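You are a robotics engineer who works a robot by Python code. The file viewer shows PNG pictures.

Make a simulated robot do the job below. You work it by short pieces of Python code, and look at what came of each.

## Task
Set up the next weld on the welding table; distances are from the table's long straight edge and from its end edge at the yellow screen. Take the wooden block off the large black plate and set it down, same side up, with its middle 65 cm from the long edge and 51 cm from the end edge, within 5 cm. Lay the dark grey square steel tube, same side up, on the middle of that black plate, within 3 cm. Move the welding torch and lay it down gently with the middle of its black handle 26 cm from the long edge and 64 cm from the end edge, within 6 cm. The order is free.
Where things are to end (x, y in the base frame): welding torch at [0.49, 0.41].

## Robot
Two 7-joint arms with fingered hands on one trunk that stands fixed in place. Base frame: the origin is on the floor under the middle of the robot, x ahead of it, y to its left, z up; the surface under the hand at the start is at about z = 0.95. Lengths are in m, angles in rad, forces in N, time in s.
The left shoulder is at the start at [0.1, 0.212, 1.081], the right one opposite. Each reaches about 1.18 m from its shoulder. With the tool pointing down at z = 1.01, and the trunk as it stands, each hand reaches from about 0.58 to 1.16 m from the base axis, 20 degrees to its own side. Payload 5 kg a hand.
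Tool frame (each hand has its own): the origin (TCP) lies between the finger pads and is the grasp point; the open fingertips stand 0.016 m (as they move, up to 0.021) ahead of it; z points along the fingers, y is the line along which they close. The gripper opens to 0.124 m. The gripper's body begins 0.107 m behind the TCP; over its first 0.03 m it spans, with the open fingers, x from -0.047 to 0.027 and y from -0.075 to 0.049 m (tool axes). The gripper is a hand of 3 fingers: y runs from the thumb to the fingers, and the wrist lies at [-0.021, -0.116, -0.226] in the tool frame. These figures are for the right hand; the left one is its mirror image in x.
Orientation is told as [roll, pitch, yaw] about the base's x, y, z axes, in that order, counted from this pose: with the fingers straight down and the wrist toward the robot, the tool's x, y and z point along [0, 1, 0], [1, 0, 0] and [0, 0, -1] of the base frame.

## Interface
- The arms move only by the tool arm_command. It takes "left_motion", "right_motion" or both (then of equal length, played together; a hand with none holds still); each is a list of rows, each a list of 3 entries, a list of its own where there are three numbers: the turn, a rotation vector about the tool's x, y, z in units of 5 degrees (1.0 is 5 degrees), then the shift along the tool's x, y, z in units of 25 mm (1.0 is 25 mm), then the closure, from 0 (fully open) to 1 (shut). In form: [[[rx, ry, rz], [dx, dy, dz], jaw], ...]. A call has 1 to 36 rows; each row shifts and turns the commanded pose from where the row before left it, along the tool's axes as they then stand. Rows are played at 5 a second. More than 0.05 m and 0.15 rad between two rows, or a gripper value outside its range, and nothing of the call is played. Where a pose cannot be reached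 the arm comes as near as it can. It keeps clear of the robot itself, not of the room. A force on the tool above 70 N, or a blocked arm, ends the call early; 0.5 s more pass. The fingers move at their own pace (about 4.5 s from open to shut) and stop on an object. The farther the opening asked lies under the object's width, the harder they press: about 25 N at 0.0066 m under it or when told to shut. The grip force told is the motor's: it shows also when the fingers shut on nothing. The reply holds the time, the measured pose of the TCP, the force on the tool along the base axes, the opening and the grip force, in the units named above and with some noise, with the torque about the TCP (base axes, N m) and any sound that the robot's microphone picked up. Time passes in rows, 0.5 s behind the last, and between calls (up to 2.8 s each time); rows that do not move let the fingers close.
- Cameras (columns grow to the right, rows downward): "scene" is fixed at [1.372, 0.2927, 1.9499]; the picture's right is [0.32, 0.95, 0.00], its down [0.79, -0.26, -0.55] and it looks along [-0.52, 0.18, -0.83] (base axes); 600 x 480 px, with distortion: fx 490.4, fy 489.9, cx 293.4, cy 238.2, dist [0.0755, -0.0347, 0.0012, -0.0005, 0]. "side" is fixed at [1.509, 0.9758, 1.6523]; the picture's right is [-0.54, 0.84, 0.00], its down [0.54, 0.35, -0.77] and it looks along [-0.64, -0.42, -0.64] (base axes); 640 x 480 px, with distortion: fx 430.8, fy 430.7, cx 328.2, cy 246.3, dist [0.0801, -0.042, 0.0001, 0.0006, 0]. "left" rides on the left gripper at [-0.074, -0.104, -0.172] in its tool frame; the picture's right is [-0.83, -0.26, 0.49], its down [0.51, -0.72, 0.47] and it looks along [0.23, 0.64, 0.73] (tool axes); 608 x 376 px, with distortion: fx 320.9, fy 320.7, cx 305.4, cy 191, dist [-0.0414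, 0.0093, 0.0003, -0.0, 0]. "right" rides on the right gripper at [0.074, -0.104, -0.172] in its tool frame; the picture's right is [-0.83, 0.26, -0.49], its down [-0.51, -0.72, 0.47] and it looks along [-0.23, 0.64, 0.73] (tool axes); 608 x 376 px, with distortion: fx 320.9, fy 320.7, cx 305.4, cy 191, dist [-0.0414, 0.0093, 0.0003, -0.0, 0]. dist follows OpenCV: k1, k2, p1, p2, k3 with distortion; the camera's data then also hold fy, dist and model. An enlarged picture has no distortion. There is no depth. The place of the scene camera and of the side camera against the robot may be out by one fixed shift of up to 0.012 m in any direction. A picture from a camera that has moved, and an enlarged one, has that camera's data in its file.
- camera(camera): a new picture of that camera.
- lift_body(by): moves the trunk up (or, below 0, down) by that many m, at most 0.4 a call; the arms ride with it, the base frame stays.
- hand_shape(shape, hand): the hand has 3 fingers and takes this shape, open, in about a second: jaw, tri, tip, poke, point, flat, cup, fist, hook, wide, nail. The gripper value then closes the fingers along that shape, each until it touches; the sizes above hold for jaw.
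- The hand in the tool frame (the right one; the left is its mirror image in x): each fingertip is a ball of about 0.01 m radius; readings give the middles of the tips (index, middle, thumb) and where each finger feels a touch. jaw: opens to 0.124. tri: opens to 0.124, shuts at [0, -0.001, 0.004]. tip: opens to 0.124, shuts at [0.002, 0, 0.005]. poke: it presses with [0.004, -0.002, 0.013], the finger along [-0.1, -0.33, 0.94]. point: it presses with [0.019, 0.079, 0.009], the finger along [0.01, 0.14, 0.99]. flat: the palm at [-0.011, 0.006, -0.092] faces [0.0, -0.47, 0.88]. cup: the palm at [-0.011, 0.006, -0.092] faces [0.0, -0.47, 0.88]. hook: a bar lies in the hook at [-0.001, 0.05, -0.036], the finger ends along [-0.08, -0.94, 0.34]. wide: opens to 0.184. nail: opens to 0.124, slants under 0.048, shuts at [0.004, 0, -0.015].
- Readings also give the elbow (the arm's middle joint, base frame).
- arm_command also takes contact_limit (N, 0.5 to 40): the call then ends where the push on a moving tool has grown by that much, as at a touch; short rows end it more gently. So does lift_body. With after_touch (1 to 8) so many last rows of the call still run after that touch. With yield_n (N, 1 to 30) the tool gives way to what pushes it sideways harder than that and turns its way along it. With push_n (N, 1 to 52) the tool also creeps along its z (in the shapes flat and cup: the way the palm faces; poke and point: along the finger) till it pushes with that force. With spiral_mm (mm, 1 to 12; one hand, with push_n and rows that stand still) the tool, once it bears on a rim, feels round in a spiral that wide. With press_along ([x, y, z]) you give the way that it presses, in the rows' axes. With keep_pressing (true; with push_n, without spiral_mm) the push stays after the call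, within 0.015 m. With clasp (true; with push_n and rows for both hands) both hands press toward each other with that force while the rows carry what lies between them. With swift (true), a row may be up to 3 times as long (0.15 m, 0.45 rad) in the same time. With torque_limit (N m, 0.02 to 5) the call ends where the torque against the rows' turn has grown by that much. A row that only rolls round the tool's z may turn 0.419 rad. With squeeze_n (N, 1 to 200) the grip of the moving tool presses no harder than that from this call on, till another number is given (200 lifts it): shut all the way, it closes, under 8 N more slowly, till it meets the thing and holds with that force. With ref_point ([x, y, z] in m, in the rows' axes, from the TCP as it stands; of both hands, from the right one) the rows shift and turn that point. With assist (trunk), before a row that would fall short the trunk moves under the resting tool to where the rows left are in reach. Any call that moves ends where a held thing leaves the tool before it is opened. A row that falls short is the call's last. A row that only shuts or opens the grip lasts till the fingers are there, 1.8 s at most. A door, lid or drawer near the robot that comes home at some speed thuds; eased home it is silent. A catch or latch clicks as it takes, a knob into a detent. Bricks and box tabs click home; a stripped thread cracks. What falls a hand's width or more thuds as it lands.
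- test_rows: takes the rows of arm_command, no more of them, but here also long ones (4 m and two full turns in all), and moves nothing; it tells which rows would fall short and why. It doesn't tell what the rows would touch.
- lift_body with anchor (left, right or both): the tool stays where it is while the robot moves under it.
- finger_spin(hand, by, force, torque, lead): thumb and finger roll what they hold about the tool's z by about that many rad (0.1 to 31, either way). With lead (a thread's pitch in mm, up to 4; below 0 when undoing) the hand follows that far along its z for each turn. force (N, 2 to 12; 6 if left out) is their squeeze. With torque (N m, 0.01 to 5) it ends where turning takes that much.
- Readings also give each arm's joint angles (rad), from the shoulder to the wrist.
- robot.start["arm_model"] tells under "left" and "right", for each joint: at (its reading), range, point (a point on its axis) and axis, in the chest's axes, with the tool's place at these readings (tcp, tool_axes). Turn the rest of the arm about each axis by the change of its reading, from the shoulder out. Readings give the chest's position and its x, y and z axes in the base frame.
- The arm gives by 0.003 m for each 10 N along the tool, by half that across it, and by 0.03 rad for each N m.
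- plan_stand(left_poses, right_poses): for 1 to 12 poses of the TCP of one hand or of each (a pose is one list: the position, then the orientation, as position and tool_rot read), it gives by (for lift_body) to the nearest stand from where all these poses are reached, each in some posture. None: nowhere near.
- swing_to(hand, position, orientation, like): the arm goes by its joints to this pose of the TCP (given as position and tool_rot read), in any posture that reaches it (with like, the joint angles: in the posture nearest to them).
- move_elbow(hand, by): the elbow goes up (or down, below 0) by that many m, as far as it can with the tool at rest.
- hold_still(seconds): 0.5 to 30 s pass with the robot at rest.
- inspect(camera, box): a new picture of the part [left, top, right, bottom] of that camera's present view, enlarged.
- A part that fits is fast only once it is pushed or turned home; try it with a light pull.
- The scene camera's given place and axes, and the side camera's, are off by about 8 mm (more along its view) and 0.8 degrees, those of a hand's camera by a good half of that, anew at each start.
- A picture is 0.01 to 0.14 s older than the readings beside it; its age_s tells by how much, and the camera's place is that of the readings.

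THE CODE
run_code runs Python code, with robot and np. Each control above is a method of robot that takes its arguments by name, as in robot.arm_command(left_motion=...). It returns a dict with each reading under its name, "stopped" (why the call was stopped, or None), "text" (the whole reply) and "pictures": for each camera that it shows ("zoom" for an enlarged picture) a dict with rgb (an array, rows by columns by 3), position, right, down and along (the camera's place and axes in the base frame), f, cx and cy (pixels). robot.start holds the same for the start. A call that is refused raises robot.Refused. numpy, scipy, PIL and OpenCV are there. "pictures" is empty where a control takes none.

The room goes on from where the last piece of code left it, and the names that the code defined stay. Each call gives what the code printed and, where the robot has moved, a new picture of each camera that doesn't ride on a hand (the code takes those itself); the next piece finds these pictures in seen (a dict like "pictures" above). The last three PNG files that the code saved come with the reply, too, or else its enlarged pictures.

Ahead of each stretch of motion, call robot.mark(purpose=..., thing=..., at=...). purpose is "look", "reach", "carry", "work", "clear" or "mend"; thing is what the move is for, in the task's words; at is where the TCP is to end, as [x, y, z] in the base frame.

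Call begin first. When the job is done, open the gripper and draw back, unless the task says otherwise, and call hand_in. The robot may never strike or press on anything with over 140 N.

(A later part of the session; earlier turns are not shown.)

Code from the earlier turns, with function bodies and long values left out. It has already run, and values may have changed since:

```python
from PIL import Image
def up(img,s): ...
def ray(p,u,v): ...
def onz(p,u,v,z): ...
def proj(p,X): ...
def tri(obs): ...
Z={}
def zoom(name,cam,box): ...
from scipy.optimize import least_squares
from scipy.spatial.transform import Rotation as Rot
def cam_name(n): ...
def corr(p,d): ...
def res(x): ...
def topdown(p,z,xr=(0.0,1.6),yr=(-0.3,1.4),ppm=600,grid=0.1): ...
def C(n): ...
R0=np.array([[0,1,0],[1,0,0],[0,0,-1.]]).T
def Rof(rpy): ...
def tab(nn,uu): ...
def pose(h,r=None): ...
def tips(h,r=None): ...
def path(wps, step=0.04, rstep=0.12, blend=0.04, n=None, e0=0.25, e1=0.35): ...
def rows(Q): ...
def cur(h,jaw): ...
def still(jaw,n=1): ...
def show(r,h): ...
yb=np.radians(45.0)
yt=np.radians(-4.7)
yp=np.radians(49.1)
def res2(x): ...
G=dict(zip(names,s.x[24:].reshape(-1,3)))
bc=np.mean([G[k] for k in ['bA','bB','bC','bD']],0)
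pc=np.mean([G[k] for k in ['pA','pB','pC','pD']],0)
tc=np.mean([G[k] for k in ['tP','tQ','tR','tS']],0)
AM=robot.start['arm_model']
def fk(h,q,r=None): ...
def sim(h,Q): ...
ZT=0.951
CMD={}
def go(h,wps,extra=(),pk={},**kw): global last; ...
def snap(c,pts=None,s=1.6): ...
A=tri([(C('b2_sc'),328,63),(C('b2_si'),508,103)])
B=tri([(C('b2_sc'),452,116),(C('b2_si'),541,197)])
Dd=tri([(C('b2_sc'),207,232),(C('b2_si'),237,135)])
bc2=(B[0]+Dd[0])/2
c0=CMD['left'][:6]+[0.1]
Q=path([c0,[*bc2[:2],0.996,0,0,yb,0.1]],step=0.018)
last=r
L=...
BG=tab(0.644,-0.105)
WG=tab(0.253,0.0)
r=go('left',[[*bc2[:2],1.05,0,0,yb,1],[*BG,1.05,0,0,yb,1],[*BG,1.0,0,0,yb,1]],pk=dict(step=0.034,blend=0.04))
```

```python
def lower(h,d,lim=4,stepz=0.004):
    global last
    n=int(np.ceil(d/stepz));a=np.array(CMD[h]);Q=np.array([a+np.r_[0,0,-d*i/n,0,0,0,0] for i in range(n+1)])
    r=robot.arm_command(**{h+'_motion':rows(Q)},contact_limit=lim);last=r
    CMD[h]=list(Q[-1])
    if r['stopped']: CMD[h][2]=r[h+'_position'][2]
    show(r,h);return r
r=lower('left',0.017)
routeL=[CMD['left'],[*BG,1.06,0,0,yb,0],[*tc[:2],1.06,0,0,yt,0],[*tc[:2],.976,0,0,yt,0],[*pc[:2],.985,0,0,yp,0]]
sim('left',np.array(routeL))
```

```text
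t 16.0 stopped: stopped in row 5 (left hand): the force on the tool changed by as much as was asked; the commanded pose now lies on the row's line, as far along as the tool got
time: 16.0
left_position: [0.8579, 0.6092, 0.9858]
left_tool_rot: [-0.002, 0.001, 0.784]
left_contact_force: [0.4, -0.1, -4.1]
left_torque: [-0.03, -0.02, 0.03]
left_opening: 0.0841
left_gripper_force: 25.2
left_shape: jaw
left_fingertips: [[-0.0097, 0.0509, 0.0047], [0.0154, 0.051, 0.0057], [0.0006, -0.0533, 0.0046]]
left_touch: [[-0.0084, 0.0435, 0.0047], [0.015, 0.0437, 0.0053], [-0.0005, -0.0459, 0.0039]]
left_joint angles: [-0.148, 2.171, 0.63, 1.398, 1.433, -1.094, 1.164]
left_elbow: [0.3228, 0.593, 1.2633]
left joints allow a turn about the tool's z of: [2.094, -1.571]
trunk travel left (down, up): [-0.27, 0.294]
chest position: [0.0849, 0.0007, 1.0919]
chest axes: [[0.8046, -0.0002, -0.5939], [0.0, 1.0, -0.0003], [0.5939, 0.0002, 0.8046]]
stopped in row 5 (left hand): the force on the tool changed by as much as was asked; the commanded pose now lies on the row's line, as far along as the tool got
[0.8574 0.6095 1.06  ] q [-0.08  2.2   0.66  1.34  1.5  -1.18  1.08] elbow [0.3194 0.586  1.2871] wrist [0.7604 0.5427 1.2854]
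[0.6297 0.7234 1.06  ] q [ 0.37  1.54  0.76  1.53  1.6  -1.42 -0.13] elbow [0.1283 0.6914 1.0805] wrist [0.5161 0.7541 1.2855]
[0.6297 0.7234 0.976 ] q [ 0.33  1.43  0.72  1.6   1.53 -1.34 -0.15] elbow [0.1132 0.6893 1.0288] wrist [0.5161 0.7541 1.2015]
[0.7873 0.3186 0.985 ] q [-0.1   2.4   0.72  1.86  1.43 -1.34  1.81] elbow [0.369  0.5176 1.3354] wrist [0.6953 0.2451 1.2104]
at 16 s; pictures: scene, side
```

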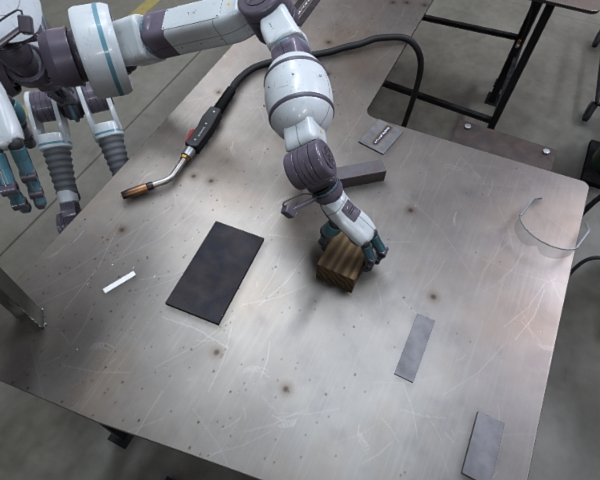

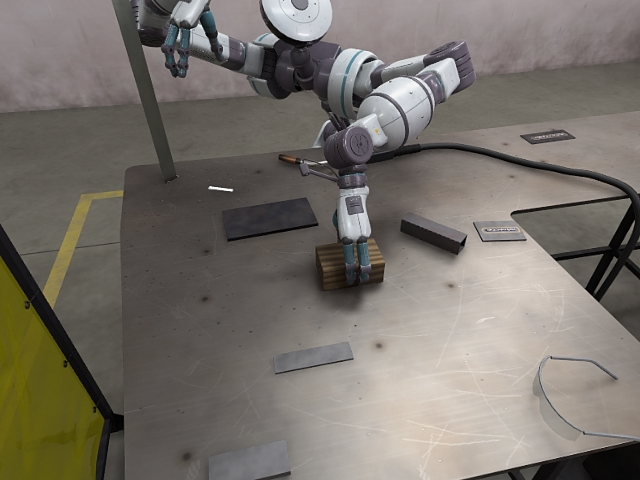

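```python
def ik(h,w,q0,ez):
    lo,hi=np.array(AM[h]['range']).T
    def e(q):
        p,R,pts=fk(h,q);return np.r_[p-w[:3],Rot.from_matrix(R@Rof(w[3:6]).T).as_rotvec(),(pts[3][2]-ez)*.1]
    s_=least_squares(e,np.clip(q0,lo+1e-3,hi-1e-3),bounds=(lo,hi));return s_.x,np.abs(s_.fun).max()
q=np.array([0.33,1.43,0.72,1.6,1.53,-1.34,-0.15])
for ez in [1.03,1.08,1.13,1.18,1.23,1.28]:
    q,e=ik('left',np.array([*tc[:2],.976,0,0,yt]),q,ez);print(ez,np.round(q,2),round(e,4),fk('left',q)[2][3])
q0=list(last['left_joint angles'])
for ez in [1.32,1.35,1.38]:
    q,e=ik('left',np.array(CMD['left'][:6]),q0,ez);print(ez,np.round(q,2),round(e,4))
    last['left_joint angles']=list(q);sim('left',np.array(routeL))
last['left_joint angles']=q0
```

```text
1.03 [ 0.32  1.43  0.73  1.6   1.53 -1.34 -0.14] 0.0 [0.1127 0.6894 1.03  ]
1.08 [-0.7   1.48  1.62  1.6   1.65 -1.21 -0.15] 0.0 [0.0945 0.6921 1.08  ]
1.13 [-1.15  1.47  2.02  1.6   1.69 -1.17 -0.15] 0.0032 [0.0897 0.6917 1.0982]
1.18 [-1.15  1.47  2.02  1.6   1.69 -1.17 -0.15] 0.0082 [0.0896 0.6917 1.0983]
1.23 [-1.15  1.47  2.02  1.6   1.69 -1.17 -0.15] 0.0132 [0.0894 0.6917 1.0983]
1.28 [-1.15  1.47  2.02  1.6   1.69 -1.17 -0.15] 0.0182 [0.0893 0.6917 1.0983]
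1.32 [-0.03  2.31  0.34  1.4   1.61 -0.93  1.18] 0.0
[0.8574 0.6095 1.06  ] q [ 0.03  2.33  0.37  1.34  1.69 -1.02  1.08] elbow [0.3207 0.5505 1.34  ] wrist [0.7604 0.5427 1.2854]
[0.6297 0.7234 1.06  ] q [ 0.9   1.47  0.3   1.53  1.53 -1.49 -0.14] elbow [0.1436 0.6896 1.0544] wrist [0.5161 0.7541 1.2855]
[0.6297 0.7234 0.976 ] q [ 0.79  1.28  0.46  1.6   1.36 -1.53 -0.17] elbow [0.1512 0.675  0.963 ] wrist [0.5161 0.7541 1.2015]
[0.7873 0.3186 0.985 ] q [ 1.77  0.71 -0.67  1.86  0.56 -2.2   1.28] elbow [0.4547 0.5081 0.9472] wrist [0.6953 0.2451 1.2104]
1.35 [ 0.01  2.4   0.19  1.4   1.74 -0.82  1.17] 0.0
[0.8574 0.6095 1.06  ] q [ 0.07  2.42  0.23  1.34  1.81 -0.93  1.06] elbow [0.3254 0.5239 1.3677] wrist [0.7604 0.5427 1.2854]
[0.6297 0.7234 1.06  ] q [ 1.12  1.75 -0.23  1.53  1.83 -1.19 -0.17] elbow [0.0952 0.6844 1.166 ] wrist [0.5161 0.7541 1.2855]
[0.6297 0.7234 0.976 ] q [ 1.2   1.79 -0.52  1.6   1.88 -0.99 -0.2 ] elbow [0.0798 0.683  1.1711] wrist [0.5161 0.7541 1.2015]
[0.7873 0.3186 0.985 ] q [-0.03  2.47  0.6   1.86  1.49 -1.25  1.83] elbow [0.3634 0.4937 1.3666] wrist [0.6953 0.2451 1.2104]
1.38 [ 0.03  2.53  0.02  1.4   1.92 -0.7   1.12] 0.0
[0.8574 0.6095 1.06  ] q [ 0.09  2.52  0.07  1.34  1.99 -0.81  1.01] elbow [0.3348 0.4875 1.3959] wrist [0.7604 0.5427 1.2854]
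[0.6297 0.7234 1.06  ] q [ 0.98  1.89 -0.26  1.53  2.01 -1.05 -0.23] elbow [0.0853 0.669  1.2264] wrist [0.5161 0.7541 1.2855]
[0.6297 0.7234 0.976 ] q [ 1.05  1.87 -0.46  1.6   1.98 -0.91 -0.23] elbow [0.0802 0.6749 1.206 ] wrist [0.5161 0.7541 1.2015]
[0.7873 0.3186 0.985 ] q [ 0.09  2.67  0.35  1.86  1.66 -1.    1.82] elbow [0.3531 0.4175 1.4329] wrist [0.6953 0.2451 1.2104]
at 16 s; pictures: none, as the robot has not moved
```

```python
qa,_=ik('left',np.array([*BG,1.07,0,0,yb]),[-0.08,2.2,0.66,1.34,1.5,-1.18,1.08],1.29)
qb,e=ik('left',np.array([*tc[:2],1.055,0,0,yt]),[0.98,1.89,-0.26,1.53,2.01,-1.05,-0.23],1.235);print(qb,e)
for t in np.linspace(0,1,9):
    p,R,pts=fk('left',qa+(qb-qa)*t);print(p,Rot.from_matrix(R@R0.T).as_euler('xyz'),pts[3])
```

```text
[ 0.9661  1.9151 -0.2785  1.5385  2.0392 -1.0174 -0.2419] 1.318367637281881e-12
[0.8574 0.6095 1.07  ] [-0.     -0.      0.7854] [0.3193 0.5845 1.29  ]
[0.8199 0.6406 1.0879] [0.0355 0.0172 0.6978] [0.2831 0.5971 1.3014]
[0.7822 0.668  1.099 ] [0.0575 0.0381 0.6065] [0.247  0.6092 1.3066]
[0.746  0.6909 1.1035] [0.066  0.0581 0.5094] [0.2121 0.6207 1.3061]
[0.7126 0.7088 1.1019] [0.0623 0.0723 0.405 ] [0.1793 0.6314 1.3001]
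[0.6834 0.7212 1.095 ] [0.0493 0.0764 0.2927] [0.1495 0.6414 1.2893]
[0.6594 0.7278 1.084 ] [0.031  0.0668 0.1731] [0.1233 0.6505 1.2743]
[0.6414 0.7285 1.0702] [0.0127 0.0415 0.0476] [0.1014 0.6588 1.2559]
[0.6297 0.7234 1.055 ] [ 0.    -0.    -0.082] [0.0842 0.6661 1.235 ]
at 16 s; pictures: none, as the robot has not moved
```

```python
robot.mark(purpose='clear',thing='wooden block',at=[float(BG[0]),float(BG[1]),1.065])
c0=list(CMD['left']);c0[2]-=0.001;c0[6]=0.1
Q=path([c0,[*BG,1.065,0,0,yb,0.1]],step=0.03)
r=robot.arm_command(left_motion=[[[0,0,0],[0,0,0.04],1.0]]+still(0.1)+rows(Q));last=r;CMD['left']=list(Q[-1]);show(r,'left')
if not r['stopped']:
    robot.mark(purpose='reach',thing='dark grey square steel tube',at=[float(tc[0]),float(tc[1]),0.976])
    r=robot.swing_to(hand='left',position=[float(tc[0]),float(tc[1]),1.055],orientation=[0,0,float(yt)],like=[float(x) for x in qb]);last=r;show(r,'left')
    CMD['left']=[*tc[:2],1.055,0,0,yt,0.1]
    snap('left',[G[k] for k in ['tP','tQ','tR','tS','tP_','tQ_']])
```

```text
t 19.1 stopped: None
time: 19.1
left_position: [0.8563, 0.6095, 1.0651]
left_tool_rot: [-0.002, 0.001, 0.784]
left_contact_force: [0.3, -0.1, -0.4]
left_torque: [0.01, 0.03, -0.01]
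left_opening: 0.1122
left_gripper_force: 0.1
left_shape: jaw
left_fingertips: [[-0.0092, 0.065, 0.0046], [0.0146, 0.0648, 0.005], [0.0002, -0.0671, 0.0046]]
left_joint angles: [-0.079, 2.204, 0.658, 1.333, 1.504, -1.18, 1.07]
left_elbow: [0.3192, 0.5834, 1.2869]
left joints allow a turn about the tool's z of: [1.92, -1.396]
trunk travel left (down, up): [-0.27, 0.294]
chest position: [0.0845, 0.0003, 1.092]
chest axes: [[0.8048, 0.0, -0.5935], [0.0, 1.0, 0.0001], [0.5935, -0.0001, 0.8048]]
t 23.1 stopped: None
time: 23.1
left_position: [0.6301, 0.7226, 1.0554]
left_tool_rot: [0.001, -0.002, -0.086]
left_contact_force: [0.9, -0.1, 0.2]
left_torque: [-0.01, 0.04, 0.02]
left_opening: 0.1122
left_gripper_force: 0.1
left_shape: jaw
left_fingertips: [[-0.0092, 0.065, 0.0046], [0.0146, 0.0648, 0.005], [0.0002, -0.0671, 0.0046]]
left_joint angles: [0.953, 1.923, -0.281, 1.534, 2.058, -1.004, -0.257]
left_elbow: [0.0841, 0.6612, 1.2385]
trunk travel left (down, up): [-0.27, 0.294]
chest position: [0.0846, 0.0004, 1.0921]
chest axes: [[0.8048, 0.0, -0.5936], [0.0, 1.0, 0.0], [0.5936, 0.0, 0.8048]]
at 23 s; pictures: scene, side, left_s.png
```

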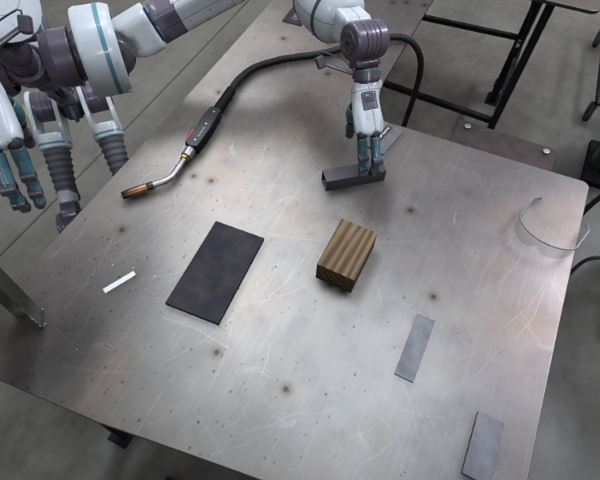

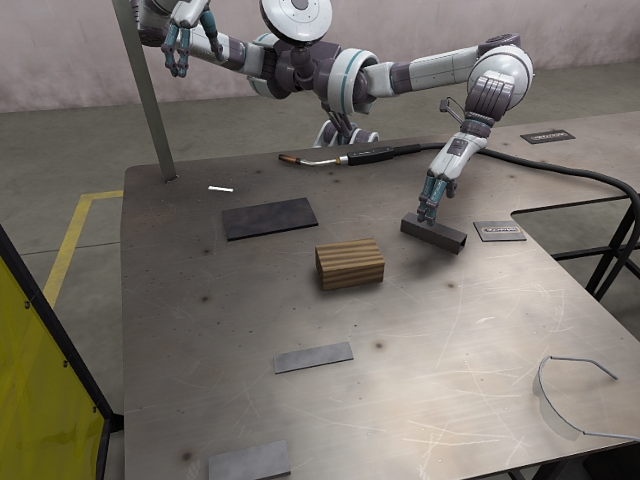

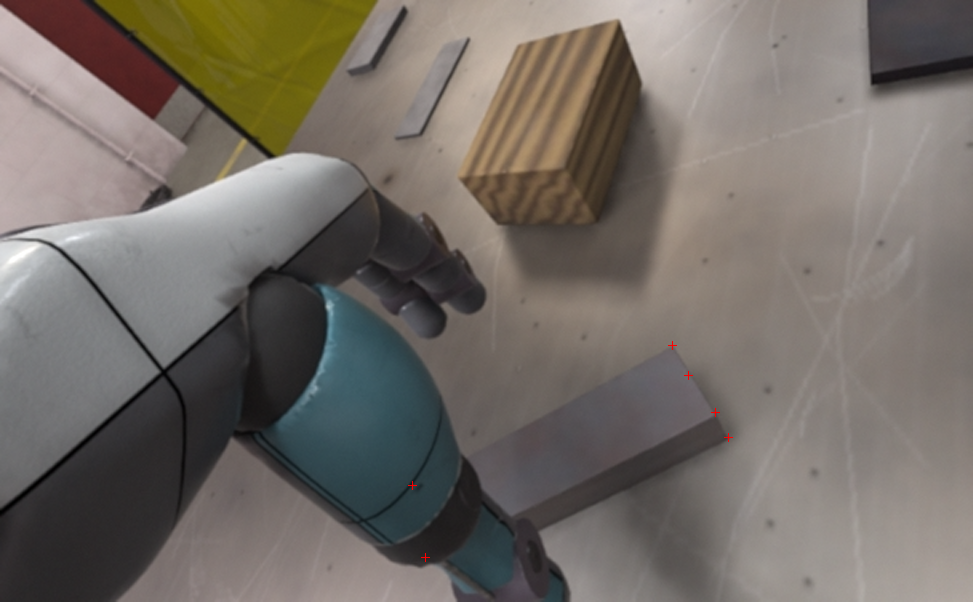

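```python
r=go('left',[[*tc[:2],0.977,0,0,yt,0.4]],pk=dict(step=0.02))
snap('left',[G[k] for k in ['tP','tQ','tR','tS','tP_','tQ_']])
```

```text
5 rows
t 24.6 stopped: None
time: 24.6
left_position: [0.6299, 0.7232, 0.9765]
left_tool_rot: [-0.002, -0.002, -0.084]
left_contact_force: [0.7, 0.0, 0.4]
left_torque: [0.01, 0.05, -0.02]
left_opening: 0.0742
left_gripper_force: 0.0
left_shape: jaw
left_fingertips: [[-0.0078, 0.0452, 0.0046], [0.0146, 0.0482, 0.0047], [0.0002, -0.0472, 0.0041]]
left_joint angles: [1.021, 1.88, -0.449, 1.593, 2.007, -0.887, -0.251]
left_elbow: [0.0793, 0.6708, 1.2127]
left joints allow a turn about the tool's z of: [0.524, -3.665]
trunk travel left (down, up): [-0.27, 0.294]
chest position: [0.0845, 0.0003, 1.0921]
chest axes: [[0.8048, 0.0001, -0.5935], [0.0, 1.0, 0.0001], [0.5935, -0.0001, 0.8048]]
at 25 s; pictures: scene, side, left_s.png
```

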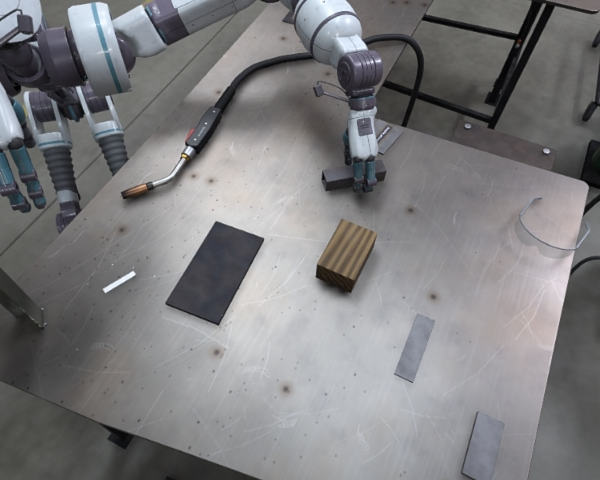

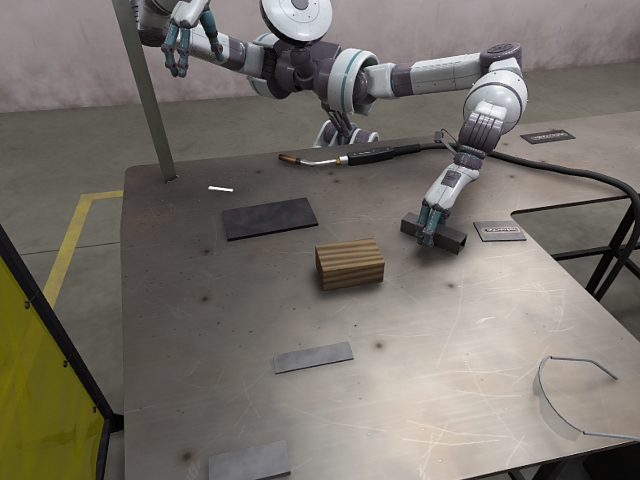

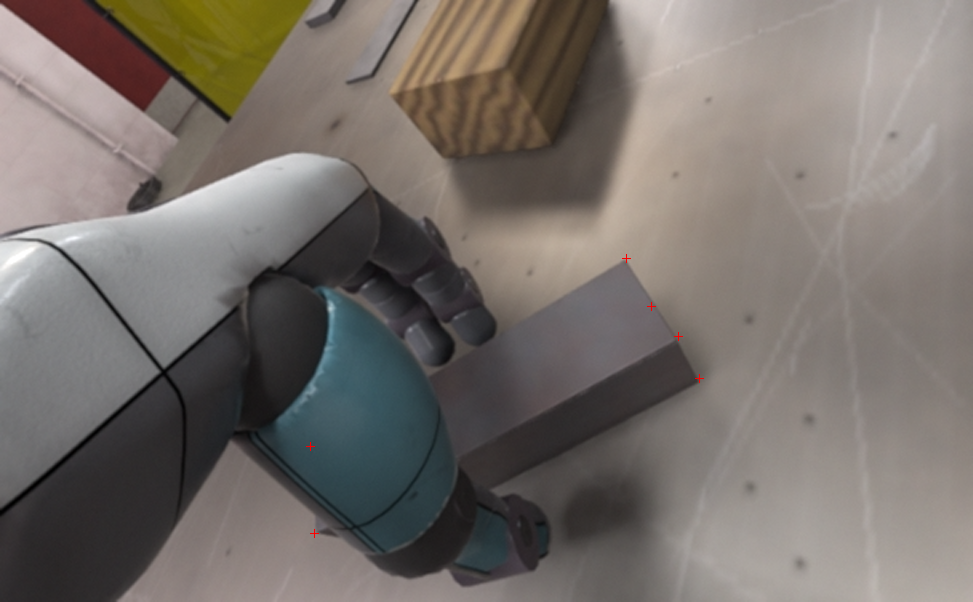

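```python
r=robot.arm_command(left_motion=still(1.0));last=r;CMD['left'][6]=1.0;show(r,'left')
snap('left',[G[k] for k in ['tP','tQ','tR','tS','tP_','tQ_']])
wp=[[*tc[:2],1.06,0,0,yt,1],[*pc[:2],1.06,0,0,yp,1],[*pc[:2],1.0,0,0,yp,1]]
Q=path([CMD['left']]+wp,step=0.034,blend=0.05)
print(len(Q),robot.test_rows(left_motion=rows(Q))['text'])
sim('left',Q[::2])
snap('scene',[G[k] for k in ['pA','pB','pC','pD']])
```

```text
t 27.0 stopped: None
time: 27.0
left_position: [0.63, 0.7233, 0.9763]
left_tool_rot: [-0.002, -0.002, -0.084]
left_contact_force: [0.1, -0.7, 0.8]
left_mean force: [-0.02, 0.01, 0.01]
left_torque: [0.0, -0.07, -0.02]
left_opening: 0.0333
left_gripper_force: 25.7
left_shape: jaw
left_fingertips: [[-0.0094, 0.0251, 0.0048], [0.0159, 0.026, 0.0035], [-0.0003, -0.0284, 0.0026]]
left_touch: [[-0.0078, 0.0192, 0.0053], [0.0163, 0.0187, 0.0042], [0.0, -0.0214, 0.0035]]
left_joint angles: [1.021, 1.88, -0.45, 1.593, 2.007, -0.887, -0.251]
left_elbow: [0.0793, 0.6708, 1.2127]
left joints allow a turn about the tool's z of: [0.524, -3.665]
trunk travel left (down, up): [-0.27, 0.294]
chest position: [0.0845, 0.0004, 1.092]
chest axes: [[0.8048, 0.0, -0.5936], [0.0, 1.0, 0.0], [0.5936, 0.0, 0.8048]]
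22 every row is in reach
left fingertips at the last pose, as now bent (base frame): [[0.81, 0.332, 0.995], [0.792, 0.349, 0.996], [0.769, 0.297, 0.997]]
[0.6297 0.7234 0.9997] q [ 1.01  1.89 -0.4   1.58  2.01 -0.93 -0.24] elbow [0.081  0.6706 1.22  ] wrist [0.5161 0.7541 1.2252]
[0.6335 0.7136 1.0453] q [ 0.96  1.92 -0.29  1.57  2.02 -0.98 -0.19] elbow [0.0841 0.6648 1.2382] wrist [0.5192 0.7418 1.2707]
[0.6557 0.6566 1.06  ] q [ 0.82  2.03 -0.2   1.69  1.95 -0.88  0.11] elbow [0.0963 0.644  1.2891] wrist [0.5387 0.6695 1.2855]
[0.6796 0.5953 1.06  ] q [ 0.68  2.18 -0.14  1.79  1.88 -0.78  0.46] elbow [0.1238 0.6086 1.3493] wrist [0.5619 0.5915 1.2854]
[0.7035 0.534  1.06  ] q [ 0.55  2.34 -0.07  1.86  1.82 -0.72  0.8 ] elbow [0.1638 0.557  1.4077] wrist [0.5875 0.5135 1.2854]
[0.7273 0.4727 1.06  ] q [ 0.44  2.51 -0.01  1.89  1.81 -0.7   1.11] elbow [0.2092 0.4946 1.4524] wrist [0.6154 0.4359 1.2854]
[0.7512 0.4113 1.06  ] q [ 0.35  2.67  0.06  1.88  1.84 -0.74  1.35] elbow [0.2537 0.4287 1.4799] wrist [0.6456 0.3591 1.2854]
[0.7738 0.3534 1.0592] q [ 0.28  2.8   0.13  1.84  1.92 -0.81  1.52] elbow [0.2926 0.3678 1.4914] wrist [0.6761 0.2875 1.2846]
[0.7865 0.3209 1.0344] q [ 0.21  2.88  0.15  1.82  1.94 -0.82  1.65] elbow [0.3235 0.3308 1.4881] wrist [0.694  0.2478 1.2598]
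[0.7873 0.3186 1.0071] q [ 0.18  2.9   0.14  1.84  1.91 -0.78  1.71] elbow [0.3377 0.3226 1.4823] wrist [0.6953 0.2451 1.2325]
at 27 s; pictures: scene, side, left_s.png, scene_s.png
```

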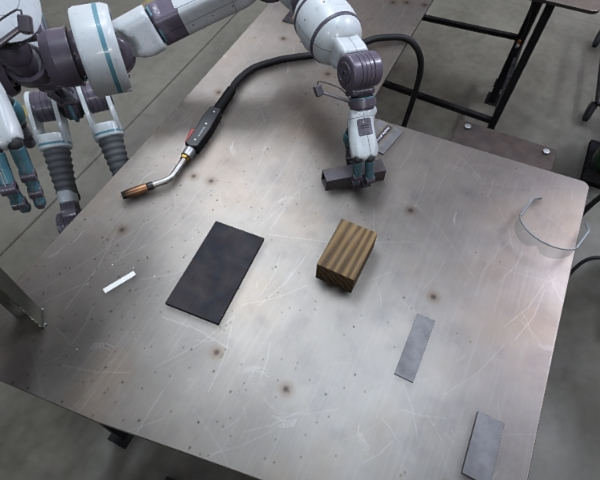

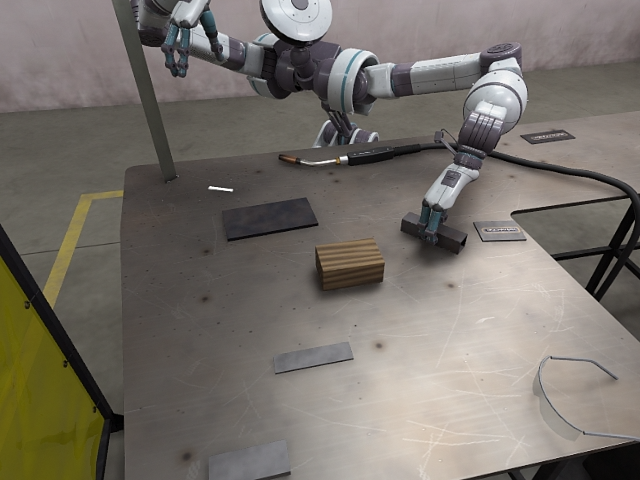

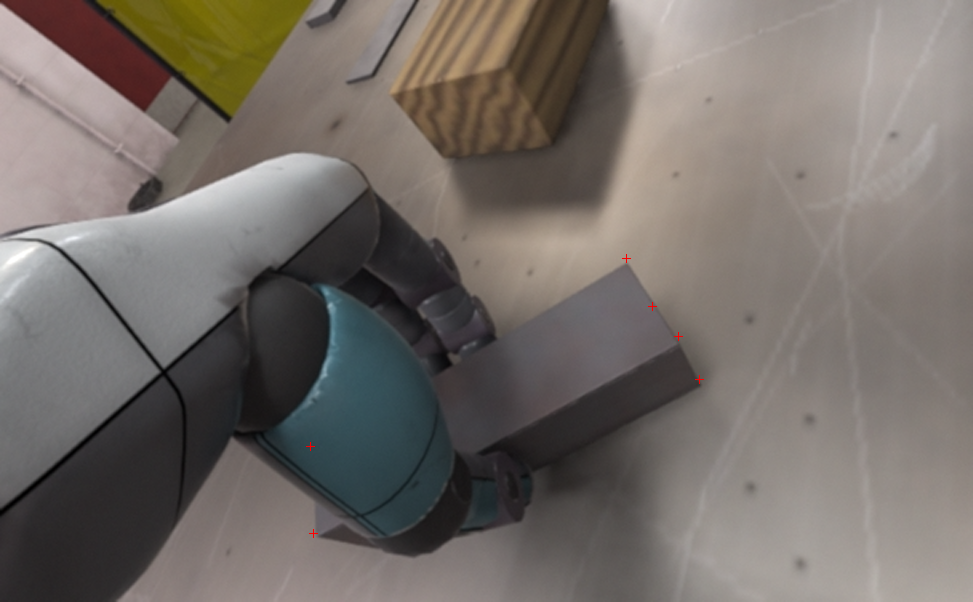

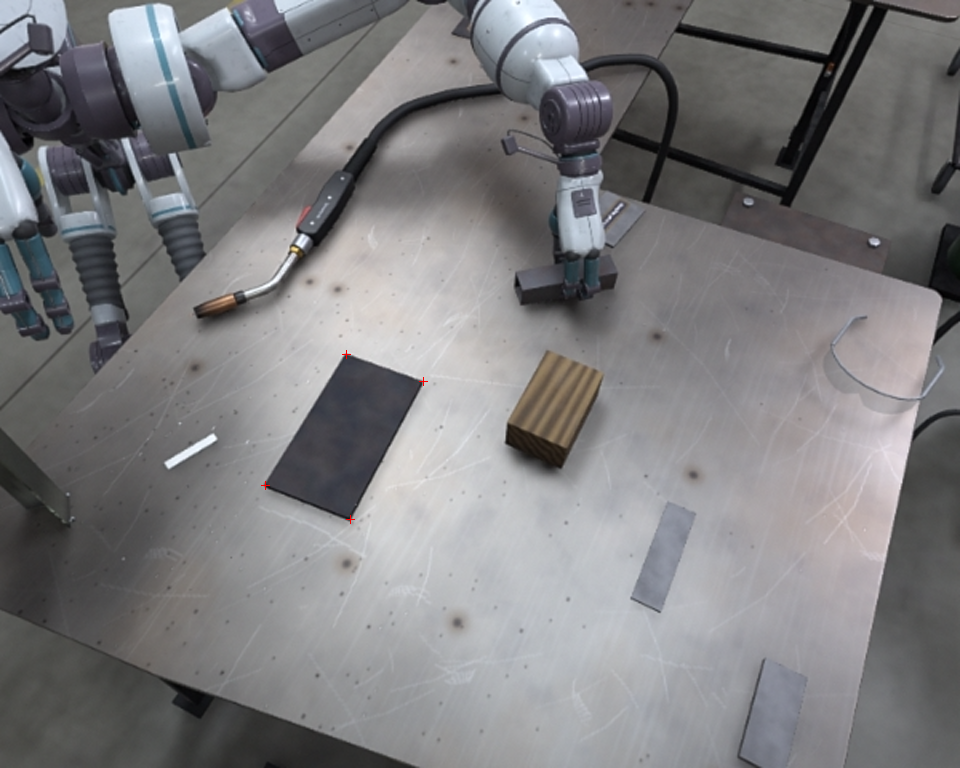

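```python
robot.mark(purpose='carry',thing='dark grey square steel tube',at=[float(pc[0]),float(pc[1]),0.986])
r=go('left',wp,pk=dict(step=0.034,blend=0.05))
if not r['stopped'] and r['left_opening']>0.028 and r['left_contact_force'][2]<-1:
    r=lower('left',0.016,lim=4)
zoom('t2_si','side',[210,165,330,255]);zoom('t2_sc','scene',[150,205,280,335])
```

```text
21 rows
t 31.7 stopped: None
time: 31.7
left_position: [0.7889, 0.3192, 1.0003]
left_tool_rot: [0.001, 0.001, 0.855]
left_contact_force: [0.2, -0.4, -3.9]
left_torque: [-0.01, 0.01, 0.01]
left_opening: 0.0326
left_gripper_force: 25.3
left_shape: jaw
left_fingertips: [[-0.0094, 0.0251, 0.0048], [0.0155, 0.0265, 0.0038], [-0.0003, -0.0284, 0.0026]]
left_touch: [[-0.0079, 0.0188, 0.0054], [0.016, 0.0198, 0.0044], [-0.0002, -0.0206, 0.0031]]
left_joint angles: [-0.119, 2.381, 0.777, 1.841, 1.428, -1.388, 1.784]
left_elbow: [0.3673, 0.5226, 1.3296]
left joints allow a turn about the tool's z of: [3.665, -1.222]
trunk travel left (down, up): [-0.27, 0.294]
chest position: [0.0848, 0.0005, 1.0919]
chest axes: [[0.8046, -0.0001, -0.5938], [0.0, 1.0, -0.0001], [0.5938, 0.0001, 0.8046]]
t 33.2 stopped: stopped in row 4 (left hand): the force on the tool changed by as much as was asked; the commanded pose now lies on the row's line, as far along as the tool got
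time: 33.2
left_position: [0.788, 0.318, 0.9855]
left_tool_rot: [0.001, -0.001, 0.855]
left_contact_force: [0.6, 0.3, -1.3]
left_torque: [0.05, -0.05, -0.02]
left_opening: 0.0318
left_gripper_force: 24.4
left_shape: jaw
left_fingertips: [[-0.0094, 0.0251, 0.0048], [0.0155, 0.0265, 0.0038], [-0.0003, -0.0284, 0.0026]]
left_touch: [[-0.0077, 0.0182, 0.0036], [0.016, 0.0186, 0.0052], [0.0004, -0.0206, 0.0033]]
left_joint angles: [-0.131, 2.381, 0.766, 1.852, 1.412, -1.374, 1.803]
left_elbow: [0.372, 0.5236, 1.3249]
left joints allow a turn about the tool's z of: [3.84, -1.222]
trunk travel left (down, up): [-0.27, 0.294]
chest position: [0.0847, 0.0005, 1.0919]
chest axes: [[0.8047, 0.0, -0.5937], [0.0, 1.0, -0.0001], [0.5937, 0.0001, 0.8047]]
stopped in row 4 (left hand): the force on the tool changed by as much as was asked; the commanded pose now lies on the row's line, as far along as the tool got
t2_si (480, 640, 3) {'position': array([1.509 , 0.9758, 1.6523]), 'right': array([-0.5431,  0.8396,  0.    ]), 'down': array([ 0.5402,  0.3494, -0.7656]), 'along': array([-0.6428, -0.4158, -0.6434]), 'f': 2302.3, 'cx': 629.3, 'cy': 433.2, 'age_s': 0.043}
t2_sc (479, 600, 3) {'position': array([1.372 , 0.2927, 1.9499]), 'right': array([0.3176, 0.9482, 0.    ]), 'down': array([ 0.7897, -0.2646, -0.5535]), 'along': array([-0.5248,  0.1758, -0.8329]), 'f': 1809.2, 'cx': 587.3, 'cy': 122.5, 'age_s': 0.067}
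at 33 s; pictures: scene, side, 066_zoom.png, 067_zoom.png
```

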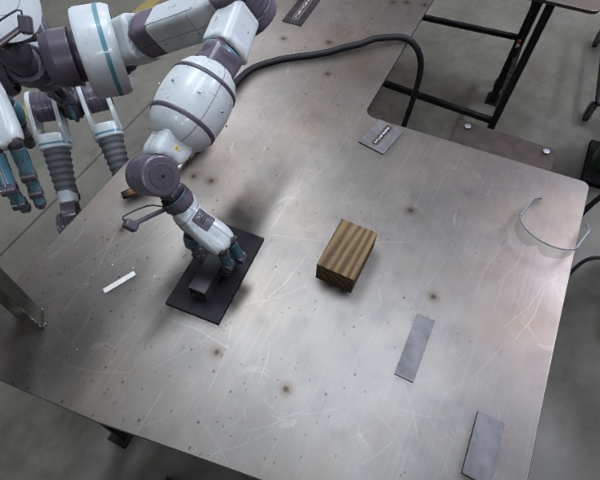

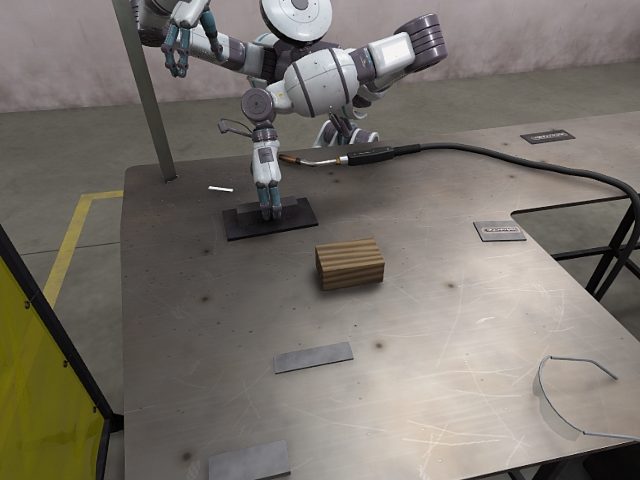

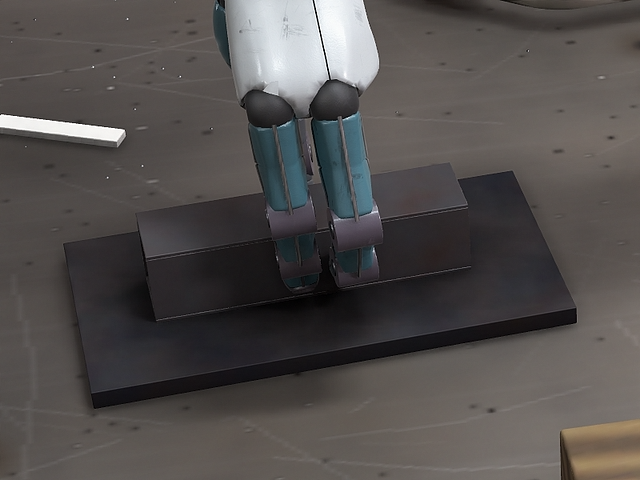

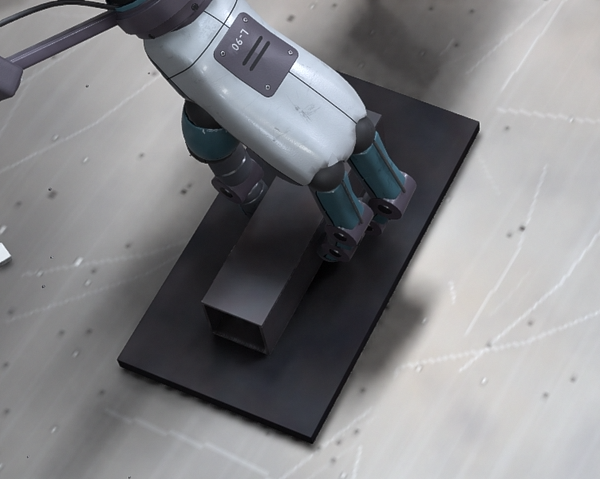

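```python
park=[0.68,0.74,1.19,0,0,0.3,0]
c0=list(CMD['left']);c0[6]=0.5
Q=path([c0,[*pc[:2],1.11,0,0,yp,0.3],park],step=0.042,blend=0.07)
sim('left',Q[[0,4,8,12,-1]])
robot.mark(purpose='clear',thing='dark grey square steel tube',at=park[:3])
r=robot.arm_command(left_motion=still(0.5)+rows(Q));last=r;CMD['left']=list(Q[-1]);show(r,'left')
zoom('w3_sc','scene',[170,90,250,170]);zoom('w3_si','side',[330,125,430,190])
Image.fromarray(topdown(C('w3_sc'),0.986,xr=(0.22,0.48),yr=(0.27,0.53),ppm=3000,grid=0.02)).save('a.png')
Image.fromarray(np.array(Z['w3_si']['rgb'])).save('b.png')
```

```text
[0.7848 0.3287 1.0856] q [-0.02  2.38  0.81  1.78  1.51 -1.46  1.65] elbow [0.342  0.5251 1.3522] wrist [0.6918 0.2563 1.311 ]
[0.748  0.4732 1.1393] q [ 0.14  2.1   0.78  1.75  1.47 -1.43  1.19] elbow [0.2493 0.6123 1.2992] wrist [0.6429 0.4198 1.3647]
[0.7082 0.6294 1.169 ] q [ 0.25  1.88  0.78  1.57  1.49 -1.41  0.64] elbow [0.1884 0.66   1.2282] wrist [0.5945 0.5986 1.3944]
[0.68 0.74 1.19] q [ 0.28  1.83  0.81  1.33  1.57 -1.42  0.22] elbow [0.1755 0.6683 1.2087] wrist [0.5631 0.7262 1.4154]
t 38.6 stopped: None
time: 38.6
left_position: [0.6801, 0.7389, 1.191]
left_tool_rot: [-0.005, 0.0, 0.295]
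left_contact_force: [0.3, -0.1, 0.2]
left_torque: [0.0, 0.01, -0.01]
left_opening: 0.1209
left_gripper_force: 0.1
left_shape: jaw
left_fingertips: [[-0.0094, 0.0688, 0.0046], [0.0158, 0.0711, 0.0053], [0.0002, -0.0731, 0.0019]]
left_joint angles: [0.29, 1.831, 0.789, 1.33, 1.587, -1.407, 0.215]
left_elbow: [0.1744, 0.6644, 1.2073]
left joints allow a turn about the tool's z of: [1.396, -2.269]
trunk travel left (down, up): [-0.27, 0.294]
chest position: [0.0845, 0.0003, 1.0923]
chest axes: [[0.8049, 0.0001, -0.5934], [0.0, 1.0, 0.0001], [0.5934, 0.0, 0.8049]]
w3_sc (479, 600, 3) {'position': array([1.372 , 0.2927, 1.9499]), 'right': array([0.3176, 0.9482, 0.    ]), 'down': array([ 0.7897, -0.2646, -0.5535]), 'along': array([-0.5248,  0.1758, -0.8329]), 'f': 2952.8, 'cx': 798.8, 'cy': 887.6, 'age_s': 0.095}
w3_si (480, 640, 3) {'position': array([1.509 , 0.9758, 1.6523]), 'right': array([-0.5431,  0.8396,  0.    ]), 'down': array([ 0.5402,  0.3494, -0.7656]), 'along': array([-0.6428, -0.4158, -0.6434]), 'f': 2772.5, 'cx': -11.5, 'cy': 808.3, 'age_s': 0.071}
at 39 s; pictures: scene, side, a.png, b.png
```

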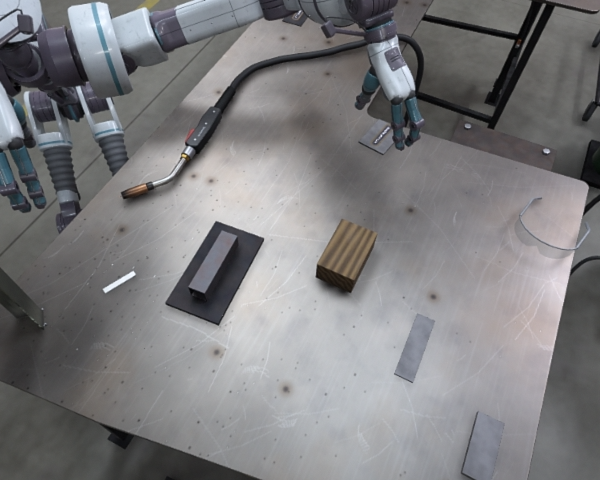

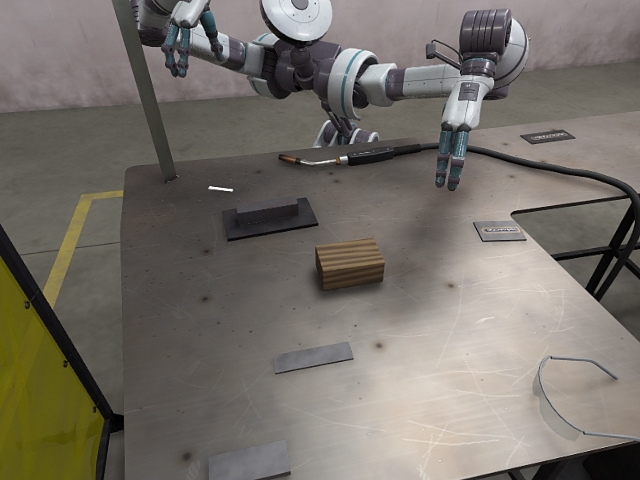

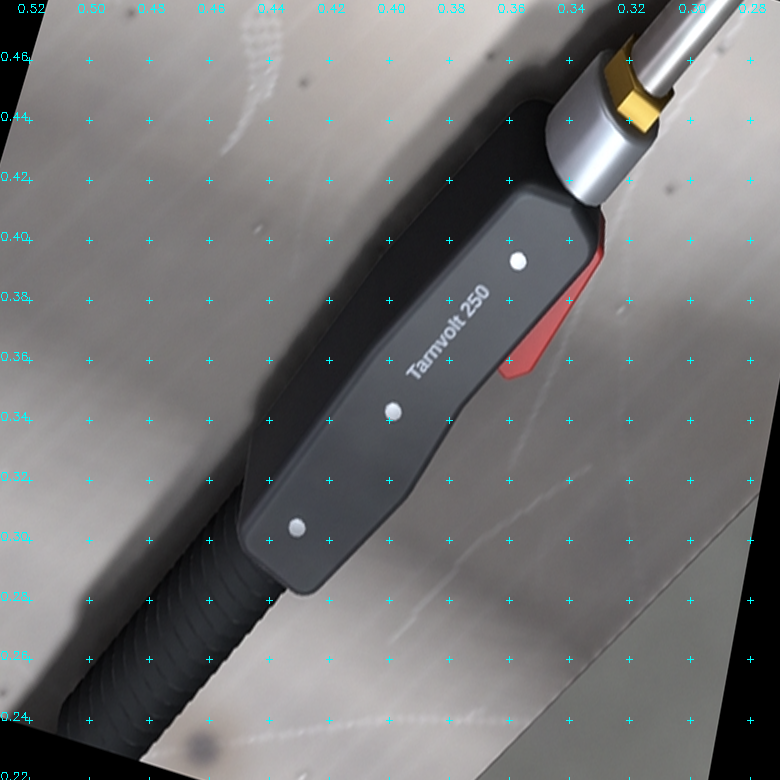

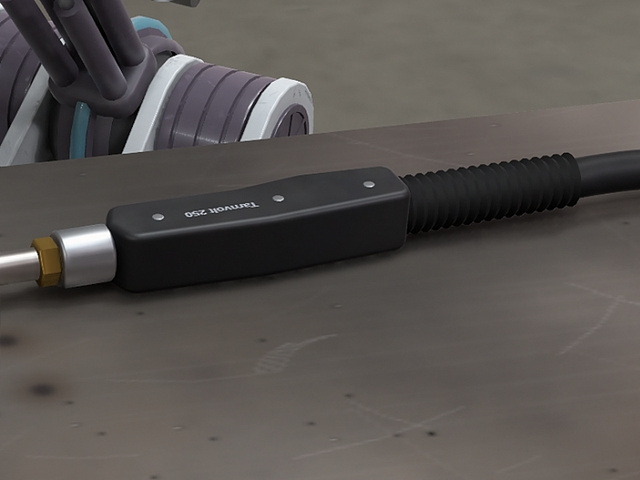

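```python
HM=np.array([0.3485,0.3915]);WGp=np.array([0.342,0.3992]);yw=np.radians(53);rw=0.12
WE=WG+(WGp-HM);print(WE)
wpR=[[*WGp,1.12,rw,0,yw,0.25],[*WGp,1.035,rw,0,yw,0.3]]
Q=path([CMD['right']]+wpR,step=0.04,blend=0.08)
Q2=np.array([Q[-1],[*WGp,.975,rw,0,yw,0.3],[*WGp,1.01,rw,0,yw,0.3],[*WE,1.01,rw,0,yw,0.3],[*WE,.975,rw,0,yw,0.3]])
print(len(Q),robot.test_rows(right_motion=rows(Q)+rows(Q2))['text'])
sim('right',np.vstack([Q[::4],Q2]))
```

```text
[0.5009 0.4137]
20 every row is in reach
right fingertips at the last pose, as now bent (base frame): [[0.536, 0.476, 0.972], [0.556, 0.462, 0.968], [0.457, 0.356, 0.973]]
[0.6298 0.1168 1.2564] q [ 2.62  0.3  -1.14  1.75 -1.7   1.84 -1.88] elbow [ 0.521  -0.3235  1.2825] wrist [0.5198 0.0724 1.4813]
[0.5236 0.221  1.2061] q [ 2.57  0.16 -1.11  1.89 -1.68  1.73 -1.82] elbow [ 0.5406 -0.2572  1.266 ] wrist [0.4337 0.1404 1.4299]
[0.4174 0.3252 1.1557] q [ 2.53 -0.04 -1.12  1.93 -1.71  1.6  -1.82] elbow [ 0.5479 -0.1618  1.2465] wrist [0.3589 0.2167 1.3782]
[0.3434 0.3978 1.0787] q [ 2.45 -0.19 -1.21  1.95 -1.82  1.47 -1.83] elbow [ 0.5466 -0.0872  1.2062] wrist [0.3117 0.2765 1.3   ]
[0.342  0.3992 1.035 ] q [ 2.41 -0.19 -1.28  1.99 -1.88  1.44 -1.79] elbow [ 0.5521 -0.0867  1.1839] wrist [0.3108 0.2777 1.2563]
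[0.342  0.3992 0.975 ] q [ 2.35 -0.19 -1.38  2.04 -1.98  1.39 -1.75] elbow [ 0.5583 -0.0872  1.1529] wrist [0.3108 0.2777 1.1963]
[0.342  0.3992 1.01  ] q [ 2.38 -0.19 -1.32  2.01 -1.92  1.42 -1.78] elbow [ 0.555  -0.087   1.1711] wrist [0.3108 0.2777 1.2313]
[0.5009 0.4137 1.01  ] q [ 2.32 -0.1  -1.35  1.76 -1.88  1.3  -2.12] elbow [ 0.5691 -0.1306  1.1443] wrist [0.4697 0.2923 1.2313]
[0.5009 0.4137 0.975 ] q [ 2.29 -0.09 -1.39  1.78 -1.93  1.27 -2.1 ] elbow [ 0.5718 -0.1329  1.1251] wrist [0.4697 0.2923 1.1963]
at 39 s; pictures: scene, side
```

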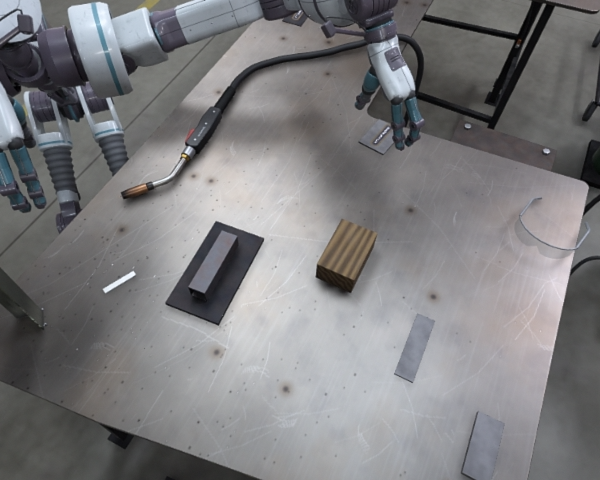

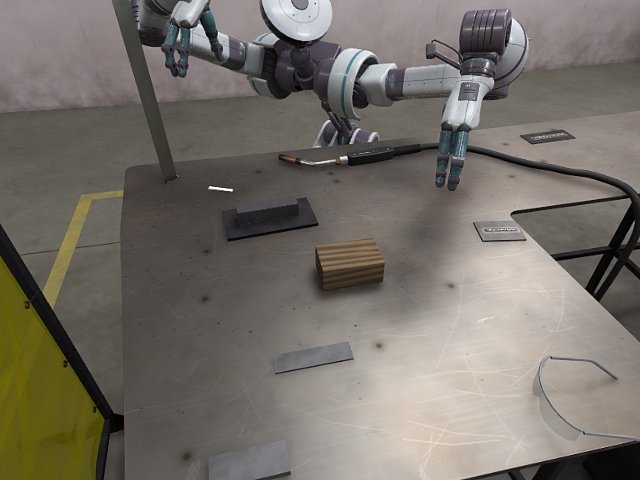

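```python
robot.mark(purpose='reach',thing='welding torch',at=[float(WGp[0]),float(WGp[1]),0.974])
r=go('right',wpR,pk=dict(step=0.04,blend=0.08))
snap('right',[G[k] for k in ['w1','w2','w3']]+[[*WGp,0.986]])
```

```text
19 rows
t 42.8 stopped: None
time: 42.8
right_position: [0.3426, 0.3985, 1.035]
right_tool_rot: [0.121, 0.003, 0.926]
right_contact_force: [0.1, 0.4, 0.4]
right_torque: [0.0, 0.0, -0.02]
right_opening: 0.0864
right_gripper_force: 0.0
right_shape: jaw
right_fingertips: [[0.008, 0.054, 0.0051], [-0.0155, 0.0532, 0.0048], [0.0003, -0.0543, 0.0037]]
right_joint angles: [2.752, -0.124, -1.48, 1.993, -1.688, 1.075, -1.716]
right_elbow: [0.4967, -0.1185, 1.3277]
right joints allow a turn about the tool's z of: [0.698, -0.873]
trunk travel left (down, up): [-0.27, 0.294]
chest position: [0.0846, 0.0004, 1.0916]
chest axes: [[0.8046, 0.0, -0.5938], [0.0, 1.0, 0.0], [0.5938, 0.0, 0.8046]]
at 43 s; pictures: scene, side, right_s.png
```

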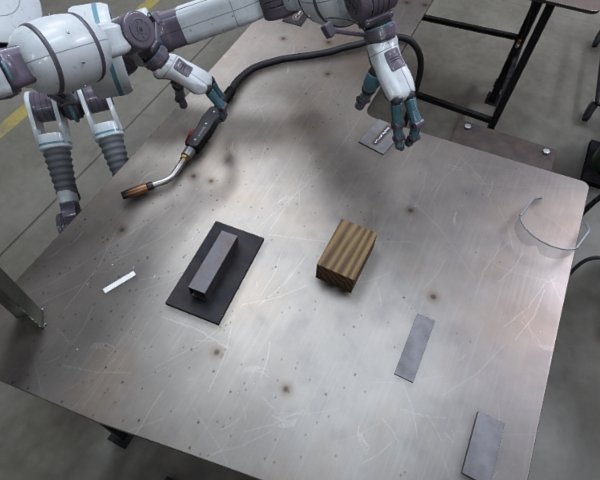

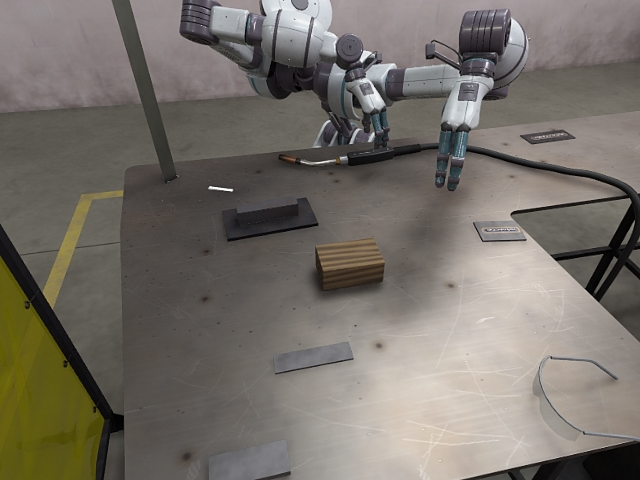

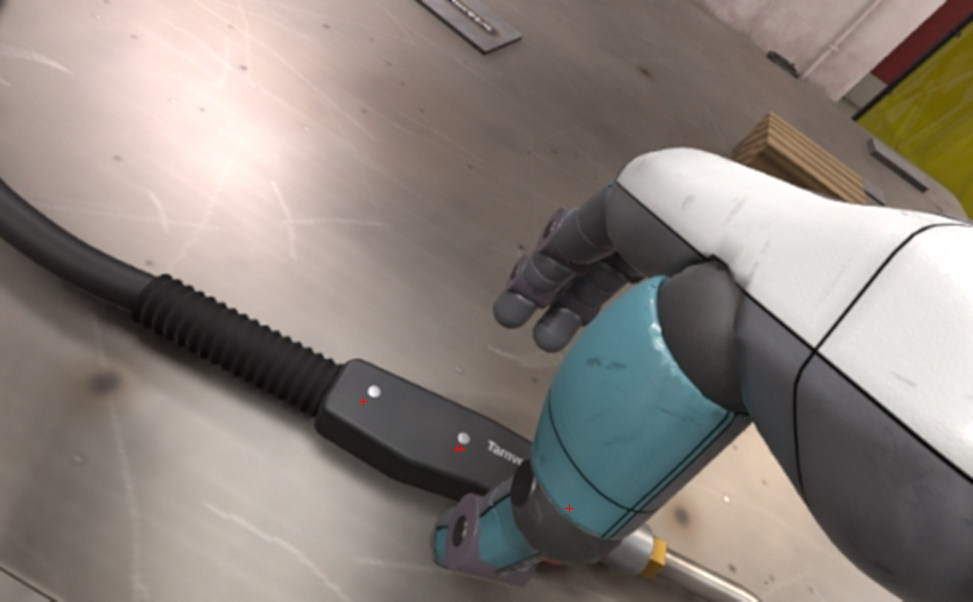

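```python
pr=Z['right']
a3=tri([(pr,374/1.6-.5,391/1.6-.5),(C('w3_sc'),323,129),(C('w3_si'),370,184)]);a2=tri([(pr,463/1.6-.5,438/1.6-.5),(C('w3_sc'),275,199),(C('w3_si'),278,198)])
print(a3,G['w3'],a2,G['w2'])
d=((a3[0]-G['w3'])+(a2[0]-G['w2']))/2;print(d)
d=np.clip(d,-.006,.006)
WGp2=WGp+d[:2]+0.002*np.array([-0.769,0.640])
r=go('right',[[*WGp2,0.974,rw,0,yw,0.38]],pk=dict(step=0.018))
snap('right',[a2[0],a3[0]])
zoom('w4_sc','scene',[160,85,250,175]);Image.fromarray(np.array(Z['w4_sc']['rgb'])).save('b.png')
```

```text
(array([0.3078, 0.4328, 0.9883]), [0.0014, 0.0022, 0.0012]) [0.3031 0.4311 0.9853] (array([0.3455, 0.4009, 0.9878]), [0.002, 0.002, 0.0005]) [0.3438 0.3985 0.9864]
[0.0032 0.002  0.0022]
5 rows
t 44.3 stopped: None
time: 44.3
right_position: [0.3429, 0.4018, 0.9734]
right_tool_rot: [0.121, 0.003, 0.926]
right_contact_force: [0.1, -0.2, 0.3]
right_torque: [0.01, 0.0, 0.01]
right_opening: 0.0762
right_gripper_force: 0.0
right_shape: jaw
right_fingertips: [[0.0074, 0.0476, 0.0049], [-0.0158, 0.0488, 0.0048], [0.0007, -0.0491, 0.0039]]
right_joint angles: [2.67, -0.161, -1.559, 2.026, -1.827, 1.061, -1.637]
right_elbow: [0.5166, -0.1005, 1.293]
right joints allow a turn about the tool's z of: [1.047, -0.873]
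trunk travel left (down, up): [-0.27, 0.294]
chest position: [0.0829, -0.0003, 1.0941]
chest axes: [[0.8053, 0.0, -0.5929], [0.0, 1.0, -0.0001], [0.5929, 0.0001, 0.8053]]
w4_sc (479, 600, 3) {'position': array([1.372 , 0.2927, 1.9499]), 'right': array([0.3176, 0.9482, 0.    ]), 'down': array([ 0.7897, -0.2646, -0.5535]), 'along': array([-0.5248,  0.1758, -0.8329]), 'f': 2623.2, 'cx': 769.4, 'cy': 815.0, 'age_s': 0.048}
at 44 s; pictures: scene, side, right_s.png, b.png
```

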